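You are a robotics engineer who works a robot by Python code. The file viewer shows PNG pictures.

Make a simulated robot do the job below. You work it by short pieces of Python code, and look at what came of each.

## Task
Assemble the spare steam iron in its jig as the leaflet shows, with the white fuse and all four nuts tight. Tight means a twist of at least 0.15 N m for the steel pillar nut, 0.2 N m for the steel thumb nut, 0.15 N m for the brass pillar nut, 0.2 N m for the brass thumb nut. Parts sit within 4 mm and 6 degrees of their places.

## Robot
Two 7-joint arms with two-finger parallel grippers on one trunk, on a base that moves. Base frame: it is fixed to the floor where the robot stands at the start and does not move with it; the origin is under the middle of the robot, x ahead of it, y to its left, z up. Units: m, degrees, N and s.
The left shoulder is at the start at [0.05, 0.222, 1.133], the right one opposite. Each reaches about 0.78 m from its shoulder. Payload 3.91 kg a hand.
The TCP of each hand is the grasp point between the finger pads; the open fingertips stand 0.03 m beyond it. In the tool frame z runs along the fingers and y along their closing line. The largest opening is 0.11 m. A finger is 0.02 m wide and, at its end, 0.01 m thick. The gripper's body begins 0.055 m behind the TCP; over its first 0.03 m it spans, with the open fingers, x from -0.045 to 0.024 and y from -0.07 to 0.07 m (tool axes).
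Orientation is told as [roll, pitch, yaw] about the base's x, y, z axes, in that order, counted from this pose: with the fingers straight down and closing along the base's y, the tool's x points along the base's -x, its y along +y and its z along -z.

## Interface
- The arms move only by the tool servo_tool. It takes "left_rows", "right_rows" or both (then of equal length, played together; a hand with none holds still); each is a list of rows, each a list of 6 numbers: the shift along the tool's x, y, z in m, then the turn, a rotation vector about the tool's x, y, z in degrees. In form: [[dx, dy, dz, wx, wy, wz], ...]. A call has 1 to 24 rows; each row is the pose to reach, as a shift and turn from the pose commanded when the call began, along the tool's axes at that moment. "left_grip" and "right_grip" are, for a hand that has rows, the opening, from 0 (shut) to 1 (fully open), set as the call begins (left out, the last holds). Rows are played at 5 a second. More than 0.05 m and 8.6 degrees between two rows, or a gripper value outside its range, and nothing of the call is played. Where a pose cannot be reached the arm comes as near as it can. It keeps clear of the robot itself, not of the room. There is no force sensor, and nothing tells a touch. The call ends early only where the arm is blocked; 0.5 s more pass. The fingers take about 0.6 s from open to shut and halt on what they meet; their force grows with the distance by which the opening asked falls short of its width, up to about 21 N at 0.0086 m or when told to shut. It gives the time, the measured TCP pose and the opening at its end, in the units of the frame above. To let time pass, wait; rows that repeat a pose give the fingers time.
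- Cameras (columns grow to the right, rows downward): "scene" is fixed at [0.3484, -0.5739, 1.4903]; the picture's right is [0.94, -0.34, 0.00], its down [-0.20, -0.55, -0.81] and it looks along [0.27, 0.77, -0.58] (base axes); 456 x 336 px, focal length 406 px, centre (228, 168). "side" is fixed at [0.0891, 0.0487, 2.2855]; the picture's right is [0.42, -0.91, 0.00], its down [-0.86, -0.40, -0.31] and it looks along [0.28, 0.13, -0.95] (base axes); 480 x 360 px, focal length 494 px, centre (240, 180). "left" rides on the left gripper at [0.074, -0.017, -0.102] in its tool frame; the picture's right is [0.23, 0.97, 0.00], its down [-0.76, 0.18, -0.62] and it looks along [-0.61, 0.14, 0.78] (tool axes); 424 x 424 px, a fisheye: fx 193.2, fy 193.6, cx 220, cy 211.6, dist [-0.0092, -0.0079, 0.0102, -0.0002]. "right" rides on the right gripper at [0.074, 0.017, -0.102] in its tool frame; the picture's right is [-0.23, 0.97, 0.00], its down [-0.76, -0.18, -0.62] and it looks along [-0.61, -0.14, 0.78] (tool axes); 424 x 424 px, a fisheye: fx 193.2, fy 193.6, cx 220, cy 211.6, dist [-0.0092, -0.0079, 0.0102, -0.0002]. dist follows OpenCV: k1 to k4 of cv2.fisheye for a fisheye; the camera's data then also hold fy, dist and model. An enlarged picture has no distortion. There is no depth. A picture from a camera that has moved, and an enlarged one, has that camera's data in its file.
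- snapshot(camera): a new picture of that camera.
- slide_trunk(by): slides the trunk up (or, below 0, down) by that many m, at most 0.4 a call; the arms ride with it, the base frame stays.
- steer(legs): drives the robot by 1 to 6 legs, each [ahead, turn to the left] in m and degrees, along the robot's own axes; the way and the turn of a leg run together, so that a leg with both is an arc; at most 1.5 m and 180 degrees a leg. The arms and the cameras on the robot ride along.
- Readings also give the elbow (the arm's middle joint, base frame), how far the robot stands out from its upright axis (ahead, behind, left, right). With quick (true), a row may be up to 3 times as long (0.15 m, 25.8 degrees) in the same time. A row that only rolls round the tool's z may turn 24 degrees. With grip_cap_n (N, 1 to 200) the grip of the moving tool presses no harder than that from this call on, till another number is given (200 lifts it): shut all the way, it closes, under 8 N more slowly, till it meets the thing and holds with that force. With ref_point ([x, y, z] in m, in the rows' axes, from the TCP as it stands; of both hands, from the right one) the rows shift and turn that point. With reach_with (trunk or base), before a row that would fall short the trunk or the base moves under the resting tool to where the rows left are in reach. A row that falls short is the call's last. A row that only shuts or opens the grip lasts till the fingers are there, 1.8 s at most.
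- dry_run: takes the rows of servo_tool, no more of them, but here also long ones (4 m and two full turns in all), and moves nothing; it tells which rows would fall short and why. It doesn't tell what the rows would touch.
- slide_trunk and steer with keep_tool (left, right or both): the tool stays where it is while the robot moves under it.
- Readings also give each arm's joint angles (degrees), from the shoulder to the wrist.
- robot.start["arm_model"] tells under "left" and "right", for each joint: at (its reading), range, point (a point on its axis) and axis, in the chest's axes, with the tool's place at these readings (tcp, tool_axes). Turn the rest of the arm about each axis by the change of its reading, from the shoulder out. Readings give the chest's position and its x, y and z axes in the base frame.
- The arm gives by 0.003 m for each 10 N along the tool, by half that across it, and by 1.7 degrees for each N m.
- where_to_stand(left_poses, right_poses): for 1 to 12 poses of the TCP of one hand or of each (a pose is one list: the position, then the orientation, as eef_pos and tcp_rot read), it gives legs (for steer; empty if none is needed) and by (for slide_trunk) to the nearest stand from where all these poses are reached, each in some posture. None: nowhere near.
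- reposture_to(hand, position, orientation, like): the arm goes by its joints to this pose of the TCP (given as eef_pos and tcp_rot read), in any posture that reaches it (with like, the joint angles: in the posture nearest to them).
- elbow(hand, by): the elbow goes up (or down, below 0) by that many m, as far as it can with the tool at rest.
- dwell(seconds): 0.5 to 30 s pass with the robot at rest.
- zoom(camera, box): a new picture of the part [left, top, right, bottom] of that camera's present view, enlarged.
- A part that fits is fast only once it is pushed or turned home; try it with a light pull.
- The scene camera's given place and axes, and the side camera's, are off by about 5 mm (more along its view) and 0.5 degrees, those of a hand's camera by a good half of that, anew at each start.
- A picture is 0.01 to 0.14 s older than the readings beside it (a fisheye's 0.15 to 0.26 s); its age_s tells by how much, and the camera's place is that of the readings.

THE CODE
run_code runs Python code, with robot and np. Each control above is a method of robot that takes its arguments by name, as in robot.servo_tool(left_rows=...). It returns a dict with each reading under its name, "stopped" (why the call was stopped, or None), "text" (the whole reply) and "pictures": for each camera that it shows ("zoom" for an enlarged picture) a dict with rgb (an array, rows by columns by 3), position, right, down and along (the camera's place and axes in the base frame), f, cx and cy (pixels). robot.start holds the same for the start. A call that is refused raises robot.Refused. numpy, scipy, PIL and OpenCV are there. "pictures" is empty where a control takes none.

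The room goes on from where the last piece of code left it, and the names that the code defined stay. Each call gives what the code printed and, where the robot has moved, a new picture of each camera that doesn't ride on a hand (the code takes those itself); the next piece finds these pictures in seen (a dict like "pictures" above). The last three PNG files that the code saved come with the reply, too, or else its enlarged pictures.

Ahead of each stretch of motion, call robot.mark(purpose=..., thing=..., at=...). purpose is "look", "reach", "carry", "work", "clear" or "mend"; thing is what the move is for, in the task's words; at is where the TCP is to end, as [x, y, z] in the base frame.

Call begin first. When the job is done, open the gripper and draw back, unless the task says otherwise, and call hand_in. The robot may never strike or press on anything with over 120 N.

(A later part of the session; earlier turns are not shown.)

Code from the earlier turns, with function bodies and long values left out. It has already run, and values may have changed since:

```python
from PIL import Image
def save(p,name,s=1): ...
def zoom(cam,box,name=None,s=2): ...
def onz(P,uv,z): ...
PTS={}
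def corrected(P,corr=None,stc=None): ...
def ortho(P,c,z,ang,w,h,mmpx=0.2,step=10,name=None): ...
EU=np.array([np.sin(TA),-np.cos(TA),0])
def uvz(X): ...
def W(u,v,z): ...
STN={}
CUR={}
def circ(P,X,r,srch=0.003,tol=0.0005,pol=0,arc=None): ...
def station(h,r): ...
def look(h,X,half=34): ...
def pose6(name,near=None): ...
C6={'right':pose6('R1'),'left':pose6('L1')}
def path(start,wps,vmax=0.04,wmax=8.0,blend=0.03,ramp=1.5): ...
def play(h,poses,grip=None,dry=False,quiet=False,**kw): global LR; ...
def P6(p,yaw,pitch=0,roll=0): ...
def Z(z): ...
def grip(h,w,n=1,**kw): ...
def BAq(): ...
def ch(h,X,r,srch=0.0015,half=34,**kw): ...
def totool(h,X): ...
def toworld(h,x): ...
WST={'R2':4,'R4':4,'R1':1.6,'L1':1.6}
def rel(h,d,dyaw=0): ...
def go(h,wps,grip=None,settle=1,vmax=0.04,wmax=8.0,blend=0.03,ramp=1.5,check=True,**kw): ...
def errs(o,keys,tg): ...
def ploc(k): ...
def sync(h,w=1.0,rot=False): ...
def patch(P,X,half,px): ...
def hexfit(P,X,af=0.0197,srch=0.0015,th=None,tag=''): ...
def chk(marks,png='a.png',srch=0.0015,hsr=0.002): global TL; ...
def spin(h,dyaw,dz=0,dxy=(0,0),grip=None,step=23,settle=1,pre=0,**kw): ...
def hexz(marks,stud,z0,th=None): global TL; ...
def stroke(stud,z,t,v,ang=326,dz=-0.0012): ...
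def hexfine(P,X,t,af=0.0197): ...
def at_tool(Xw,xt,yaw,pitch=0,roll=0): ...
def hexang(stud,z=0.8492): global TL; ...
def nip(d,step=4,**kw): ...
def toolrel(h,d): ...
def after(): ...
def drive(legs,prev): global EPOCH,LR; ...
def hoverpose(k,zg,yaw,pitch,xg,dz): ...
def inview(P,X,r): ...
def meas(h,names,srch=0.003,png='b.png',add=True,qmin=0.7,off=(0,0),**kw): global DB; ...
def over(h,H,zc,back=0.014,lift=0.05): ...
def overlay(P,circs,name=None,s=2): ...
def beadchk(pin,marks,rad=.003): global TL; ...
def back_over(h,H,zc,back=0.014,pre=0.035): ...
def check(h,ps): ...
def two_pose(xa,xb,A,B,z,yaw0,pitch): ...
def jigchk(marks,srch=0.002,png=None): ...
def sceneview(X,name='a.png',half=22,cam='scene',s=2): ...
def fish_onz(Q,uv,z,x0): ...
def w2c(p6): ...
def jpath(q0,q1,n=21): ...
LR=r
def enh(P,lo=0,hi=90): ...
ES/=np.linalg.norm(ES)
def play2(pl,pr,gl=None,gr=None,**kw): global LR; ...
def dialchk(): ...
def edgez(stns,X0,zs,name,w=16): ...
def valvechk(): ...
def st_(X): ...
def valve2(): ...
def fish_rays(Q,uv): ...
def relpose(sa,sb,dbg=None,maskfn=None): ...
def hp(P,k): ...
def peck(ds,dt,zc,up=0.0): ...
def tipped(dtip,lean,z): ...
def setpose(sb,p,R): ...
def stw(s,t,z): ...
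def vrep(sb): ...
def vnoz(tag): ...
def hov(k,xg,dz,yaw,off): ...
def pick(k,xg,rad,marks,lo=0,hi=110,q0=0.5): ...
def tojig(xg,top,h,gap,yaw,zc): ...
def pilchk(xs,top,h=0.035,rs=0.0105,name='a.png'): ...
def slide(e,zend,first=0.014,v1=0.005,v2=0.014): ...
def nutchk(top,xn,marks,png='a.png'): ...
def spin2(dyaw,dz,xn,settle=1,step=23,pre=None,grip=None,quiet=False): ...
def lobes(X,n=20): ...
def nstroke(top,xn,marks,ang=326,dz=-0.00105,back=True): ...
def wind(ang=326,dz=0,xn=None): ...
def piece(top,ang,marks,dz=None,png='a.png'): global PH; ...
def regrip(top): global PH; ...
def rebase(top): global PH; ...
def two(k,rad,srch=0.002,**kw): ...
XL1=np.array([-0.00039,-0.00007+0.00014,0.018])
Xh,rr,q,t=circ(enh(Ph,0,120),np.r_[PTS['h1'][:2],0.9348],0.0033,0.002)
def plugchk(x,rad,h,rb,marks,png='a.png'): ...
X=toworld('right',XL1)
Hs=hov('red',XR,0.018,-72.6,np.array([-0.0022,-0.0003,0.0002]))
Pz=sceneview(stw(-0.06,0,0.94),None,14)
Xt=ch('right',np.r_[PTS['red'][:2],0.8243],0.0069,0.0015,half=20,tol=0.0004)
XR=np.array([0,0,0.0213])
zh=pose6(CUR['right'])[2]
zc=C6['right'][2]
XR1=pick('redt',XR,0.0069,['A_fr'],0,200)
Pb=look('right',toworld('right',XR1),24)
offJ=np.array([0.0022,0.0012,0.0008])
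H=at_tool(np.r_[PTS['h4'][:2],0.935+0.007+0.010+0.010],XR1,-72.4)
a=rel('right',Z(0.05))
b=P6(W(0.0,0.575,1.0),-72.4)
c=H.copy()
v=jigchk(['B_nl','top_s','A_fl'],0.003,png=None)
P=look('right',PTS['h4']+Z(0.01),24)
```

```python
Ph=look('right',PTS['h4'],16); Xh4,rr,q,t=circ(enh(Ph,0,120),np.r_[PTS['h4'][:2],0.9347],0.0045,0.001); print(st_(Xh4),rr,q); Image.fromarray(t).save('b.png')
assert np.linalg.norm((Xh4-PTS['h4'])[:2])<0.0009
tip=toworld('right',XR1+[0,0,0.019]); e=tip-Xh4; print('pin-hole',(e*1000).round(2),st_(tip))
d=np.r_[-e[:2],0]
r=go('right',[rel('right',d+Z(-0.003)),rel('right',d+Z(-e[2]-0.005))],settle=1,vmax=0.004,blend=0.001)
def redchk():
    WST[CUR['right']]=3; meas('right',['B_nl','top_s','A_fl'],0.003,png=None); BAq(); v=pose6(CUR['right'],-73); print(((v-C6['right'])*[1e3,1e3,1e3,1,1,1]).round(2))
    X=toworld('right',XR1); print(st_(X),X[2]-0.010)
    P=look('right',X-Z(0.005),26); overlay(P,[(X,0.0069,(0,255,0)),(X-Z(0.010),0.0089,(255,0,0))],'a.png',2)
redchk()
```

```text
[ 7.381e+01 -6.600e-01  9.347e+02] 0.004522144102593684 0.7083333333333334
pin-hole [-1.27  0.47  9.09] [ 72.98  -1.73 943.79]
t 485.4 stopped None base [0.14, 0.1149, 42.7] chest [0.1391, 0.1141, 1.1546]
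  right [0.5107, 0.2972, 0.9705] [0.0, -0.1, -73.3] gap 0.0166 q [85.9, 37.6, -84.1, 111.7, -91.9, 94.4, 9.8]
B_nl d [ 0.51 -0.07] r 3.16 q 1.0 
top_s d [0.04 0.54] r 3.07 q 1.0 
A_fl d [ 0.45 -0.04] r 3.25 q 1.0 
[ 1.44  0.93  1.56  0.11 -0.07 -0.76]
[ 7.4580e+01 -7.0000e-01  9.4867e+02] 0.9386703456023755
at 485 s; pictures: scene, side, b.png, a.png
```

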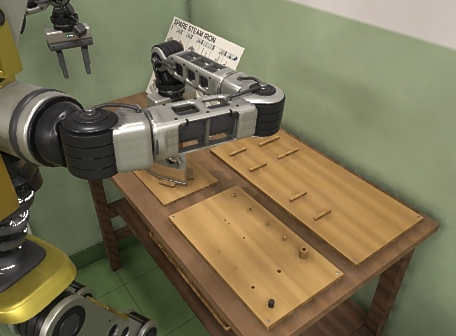

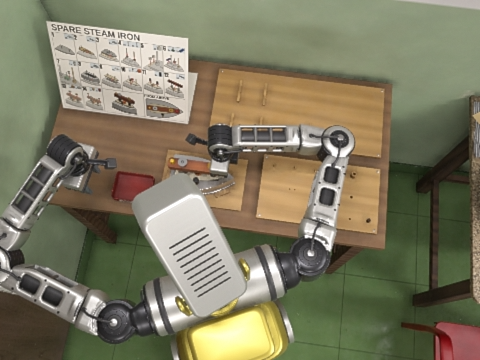

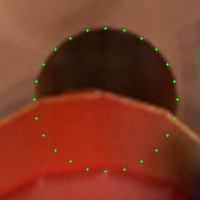

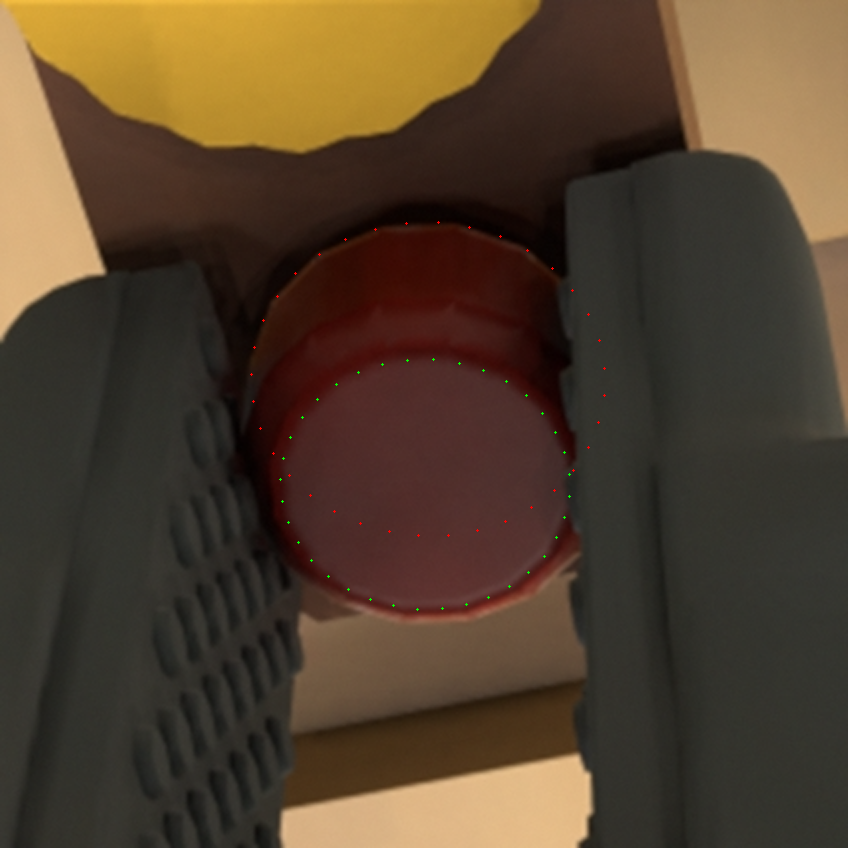

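```python
robot.mark(purpose='work',thing='red button',at=[float(x) for x in rel('right',Z(-0.004))[:3]])
r=go('right',[rel('right',Z(-0.002)-ES*0.0005),rel('right',Z(-0.011)-ES*0.0005)],settle=2,vmax=0.003,blend=0.0005)
redchk()
```

```text
t 487.1 stopped None base [0.14, 0.1149, 42.7] chest [0.1385, 0.1131, 1.1549]
  right [0.51, 0.297, 0.968] [0.5, 0.3, -73.1] gap 0.0166 q [85.5, 37.6, -84.2, 111.8, -92.6, 94.0, 9.9]
B_nl d [0.26 0.16] r 3.42 q 0.96 
top_s d [-0.11 -0.01] r 3.08 q 1.0 
A_fl d [ 0.42 -0.15] r 3.26 q 1.0 
[ 1.28  1.    9.67  0.4   0.22 -0.75]
[ 7.3870e+01 -7.2000e-01  9.4578e+02] 0.9357836366431678
at 487 s; pictures: scene, side, a.png
```

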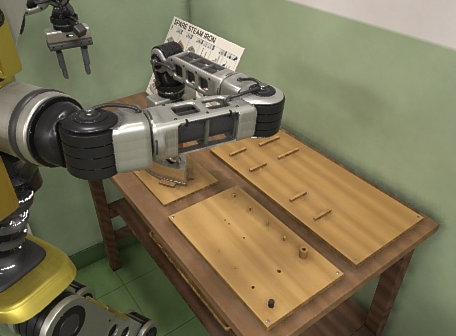

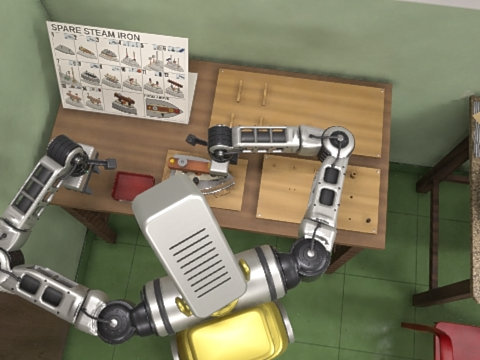

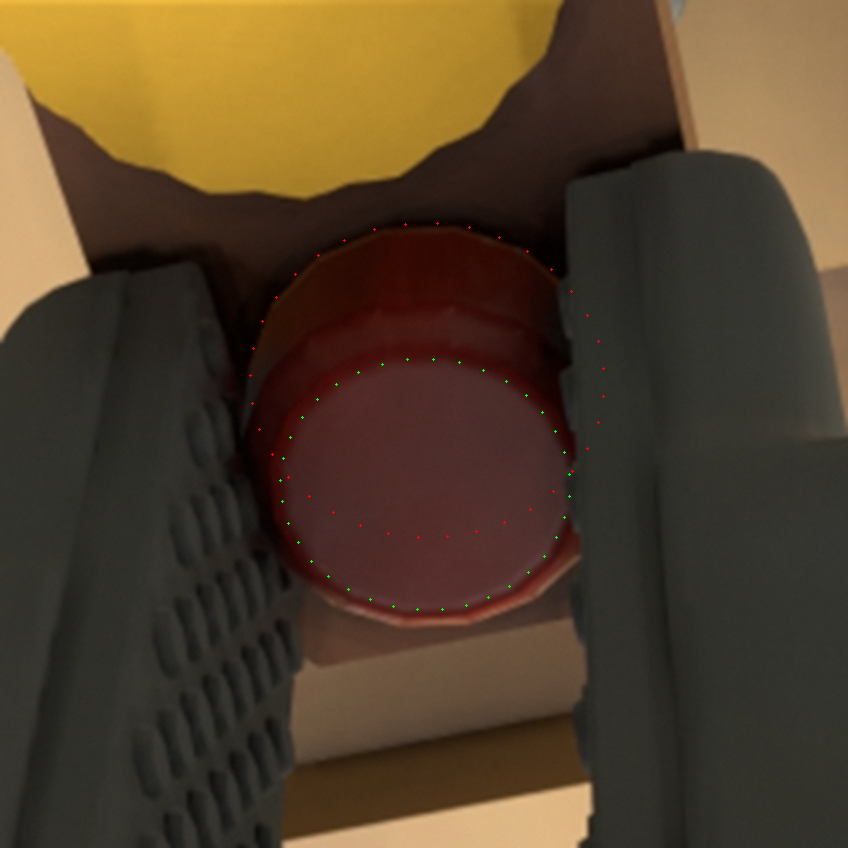

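```python
a=rel('right',Z(0.0075)); r=play('right',[a],quiet=True)
b=a.copy(); b[2]=0.979
r=play('right',np.vstack([[a],path(a,[b],vmax=0.008,ramp=0)]),grip=0.026,quiet=True)
r=grip('right',0.0,1,quiet=True)
c=b.copy(); c[2]=0.961
ps=path(C6['right'],[c],vmax=0.004,ramp=1); r=play('right',np.vstack([ps,ps[-1:]])); station('right',r)
WST[CUR['right']]=3; meas('right',['B_nl','top_s','A_fl'],0.003,png=None); BAq(); v=pose6(CUR['right'],-73); print(v.round(4),((v-C6['right'])*[1e3,1e3,1e3,1,1,1]).round(2))
P=look('right',Xh4+Z(0.005),26); overlay(P,[(np.r_[Xh4[:2],0.9358],0.0089,(255,0,0)),(np.r_[Xh4[:2],0.9347],0.0089,(0,255,0))],'a.png',2)
```

```text
t 490.9 stopped None base [0.14, 0.1148, 42.7] chest [0.1376, 0.1125, 1.1541]
  right [0.5105, 0.2965, 0.9764] [0.8, 0.3, -72.7] gap 0.0 q [86.2, 37.6, -83.4, 111.7, -91.9, 94.9, 9.3]
B_nl d [ 0.23 -0.54] r 3.1 q 0.99 
top_s d [-0.56 -0.26] r 3.08 q 1.0 
A_fl d [ 0.44 -1.29] r 3.26 q 1.0 
[  0.5107   0.2962   0.9762   0.6766   0.3107 -72.6724] [ 1.7   0.54 15.18  0.68  0.31 -0.27]
at 491 s; pictures: scene, side, a.png
```

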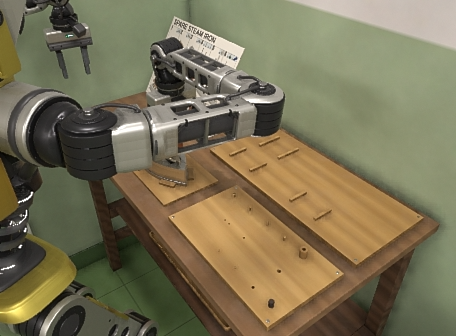

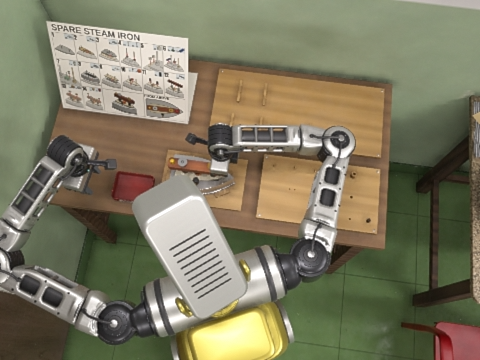

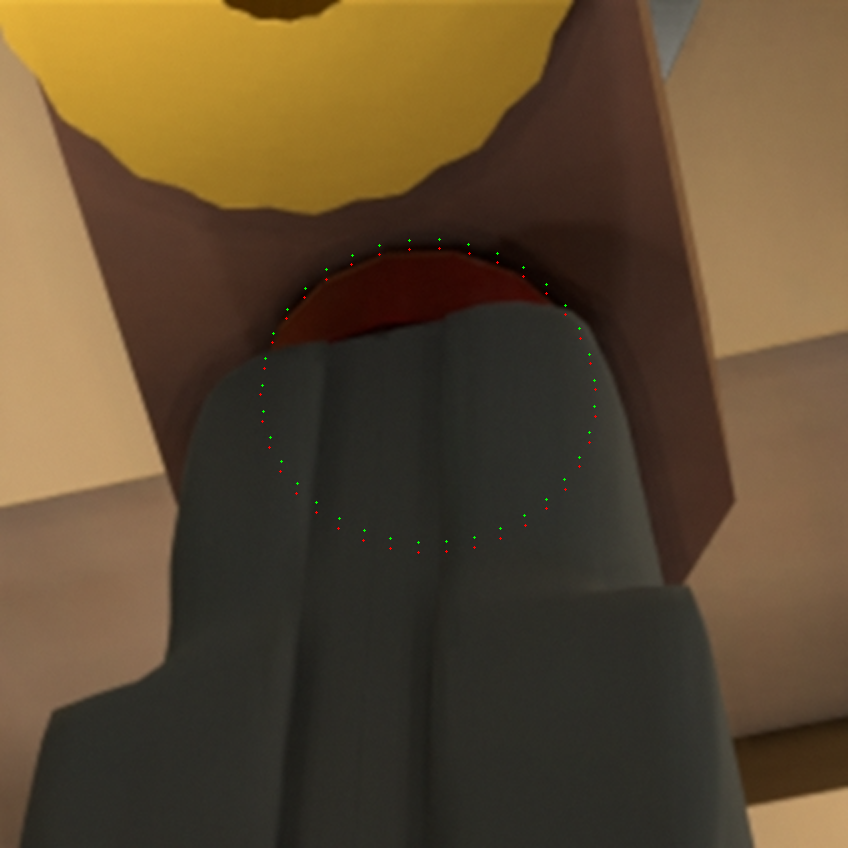

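```python
F=P6(W(0.22,0.62,1.03),-72.4)
robot.mark(purpose='clear',thing='steam iron',at=[float(x) for x in F[:3]])
a=C6['right'].copy(); a[2]=0.99
r=play('right',path(C6['right'],[a],vmax=0.012,ramp=0),quiet=True)
b=a.copy(); b[2]=1.03
r=go('right',[b,F],grip=0.11,settle=0,blend=0.03)
Pz=sceneview(stw(0.005,0,0.885),'a.png',42); sceneview(stw(0.005,0,0.89),'b.png',42,cam='side'); zoom('side',[110,92,140,115],'c.png',2)
```

```text
t 494.8 stopped None base [0.14, 0.1149, 42.7] chest [0.1403, 0.114, 1.1512]
  right [0.6553, -0.0311, 1.0305] [0.1, 0.0, -72.8] gap 0.1096 q [86.1, 102.6, -72.4, 118.4, -82.7, 101.6, -47.7]
at 495 s; pictures: scene, side, a.png, b.png, c.png
```

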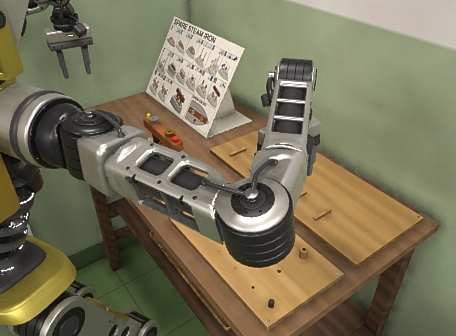

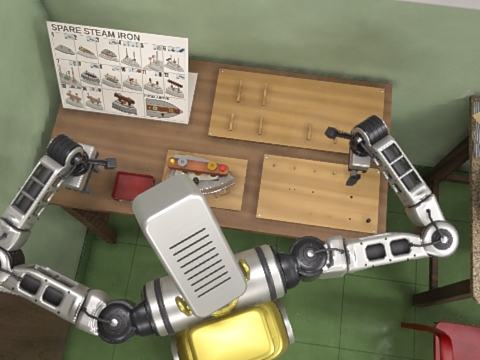

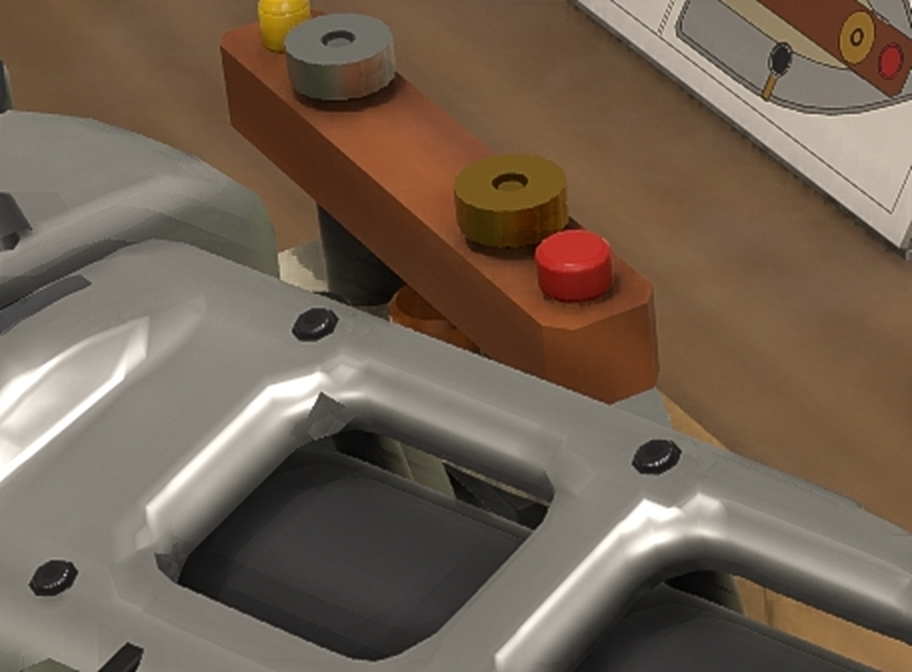

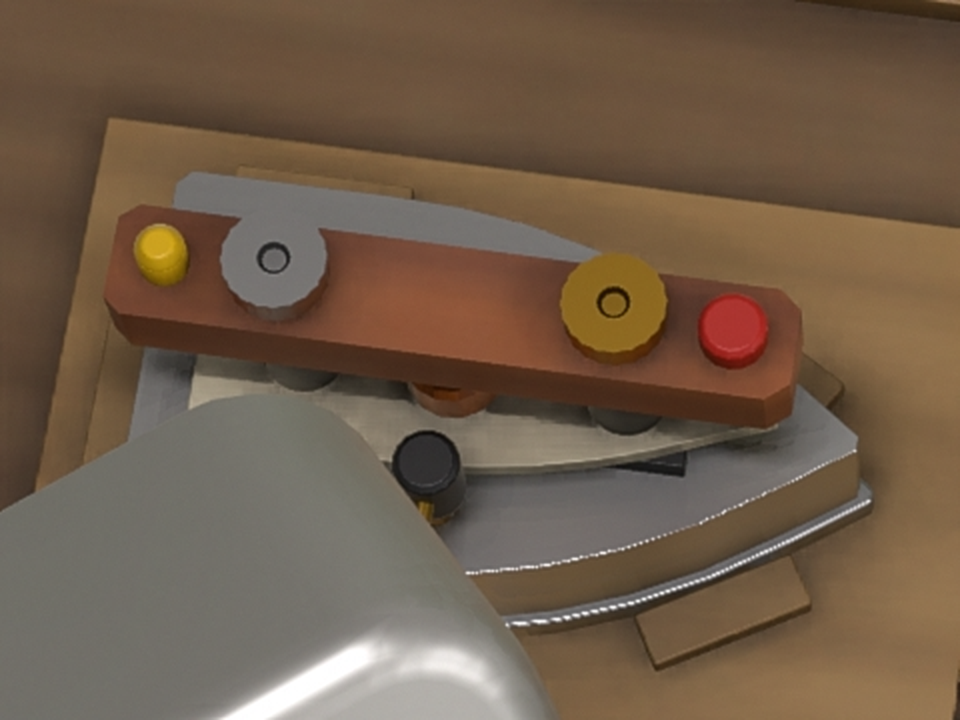

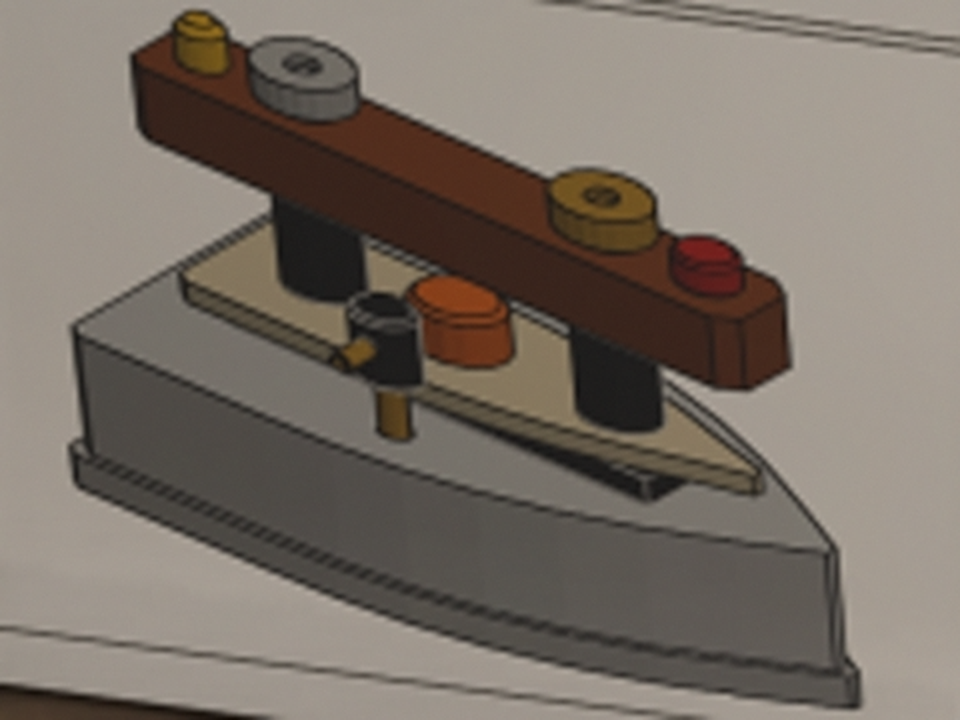

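```python
Sx=[s for s in STN if s[0]=='R' and abs(STN[s]['pos'][2]-0.9843)<0.0002 and abs(STN[s]['pos'][1]-0.298)<0.001][-1]
ortho(STN[Sx]['B'],stw(-0.003,-0.04,0.892),0.892,-72.8,40,50,0.08,5,'a.png')
zoom('side',[95,70,405,250],'b.png',2)
print(uvz(onz(corrected(dict(seen['side'],cam='side')),np.array([369.5,220.5]),0.8286)).round(3),uvz(PTS['dark']).round(3))
```

```text
[0.321 0.51  0.829] [0.319 0.511 0.828]
at 495 s; pictures: a.png, b.png
```

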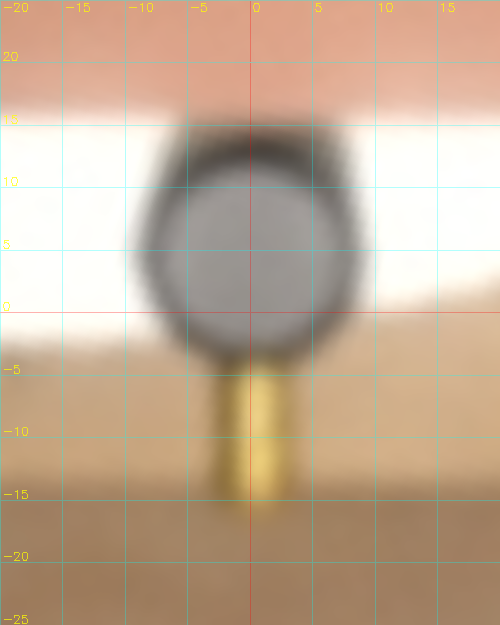

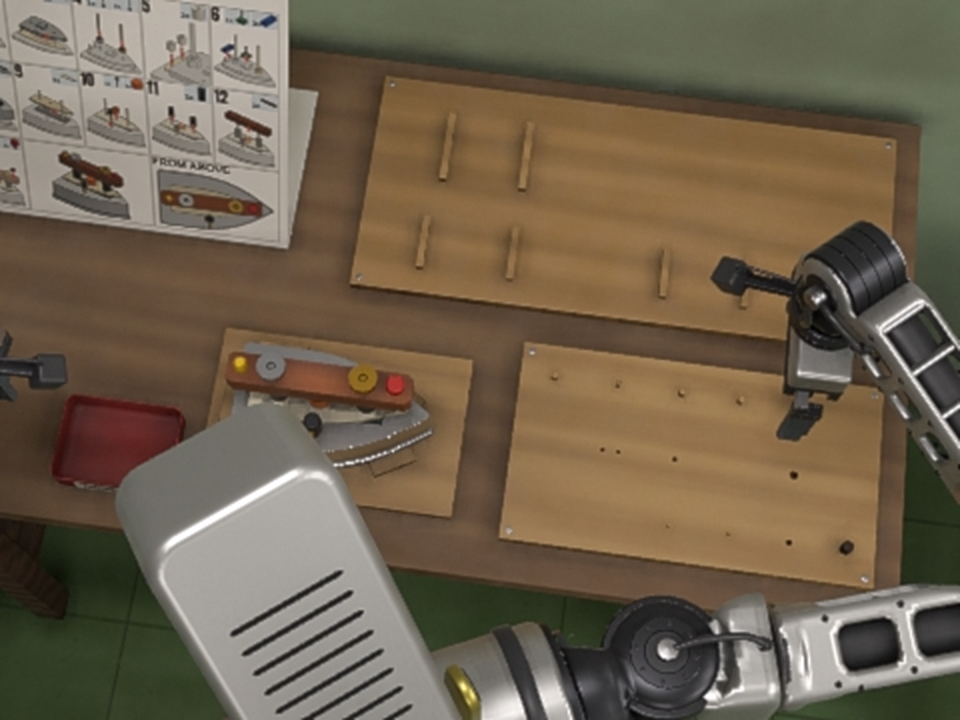

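Request:
hand_in()

```text
Handed in.
```

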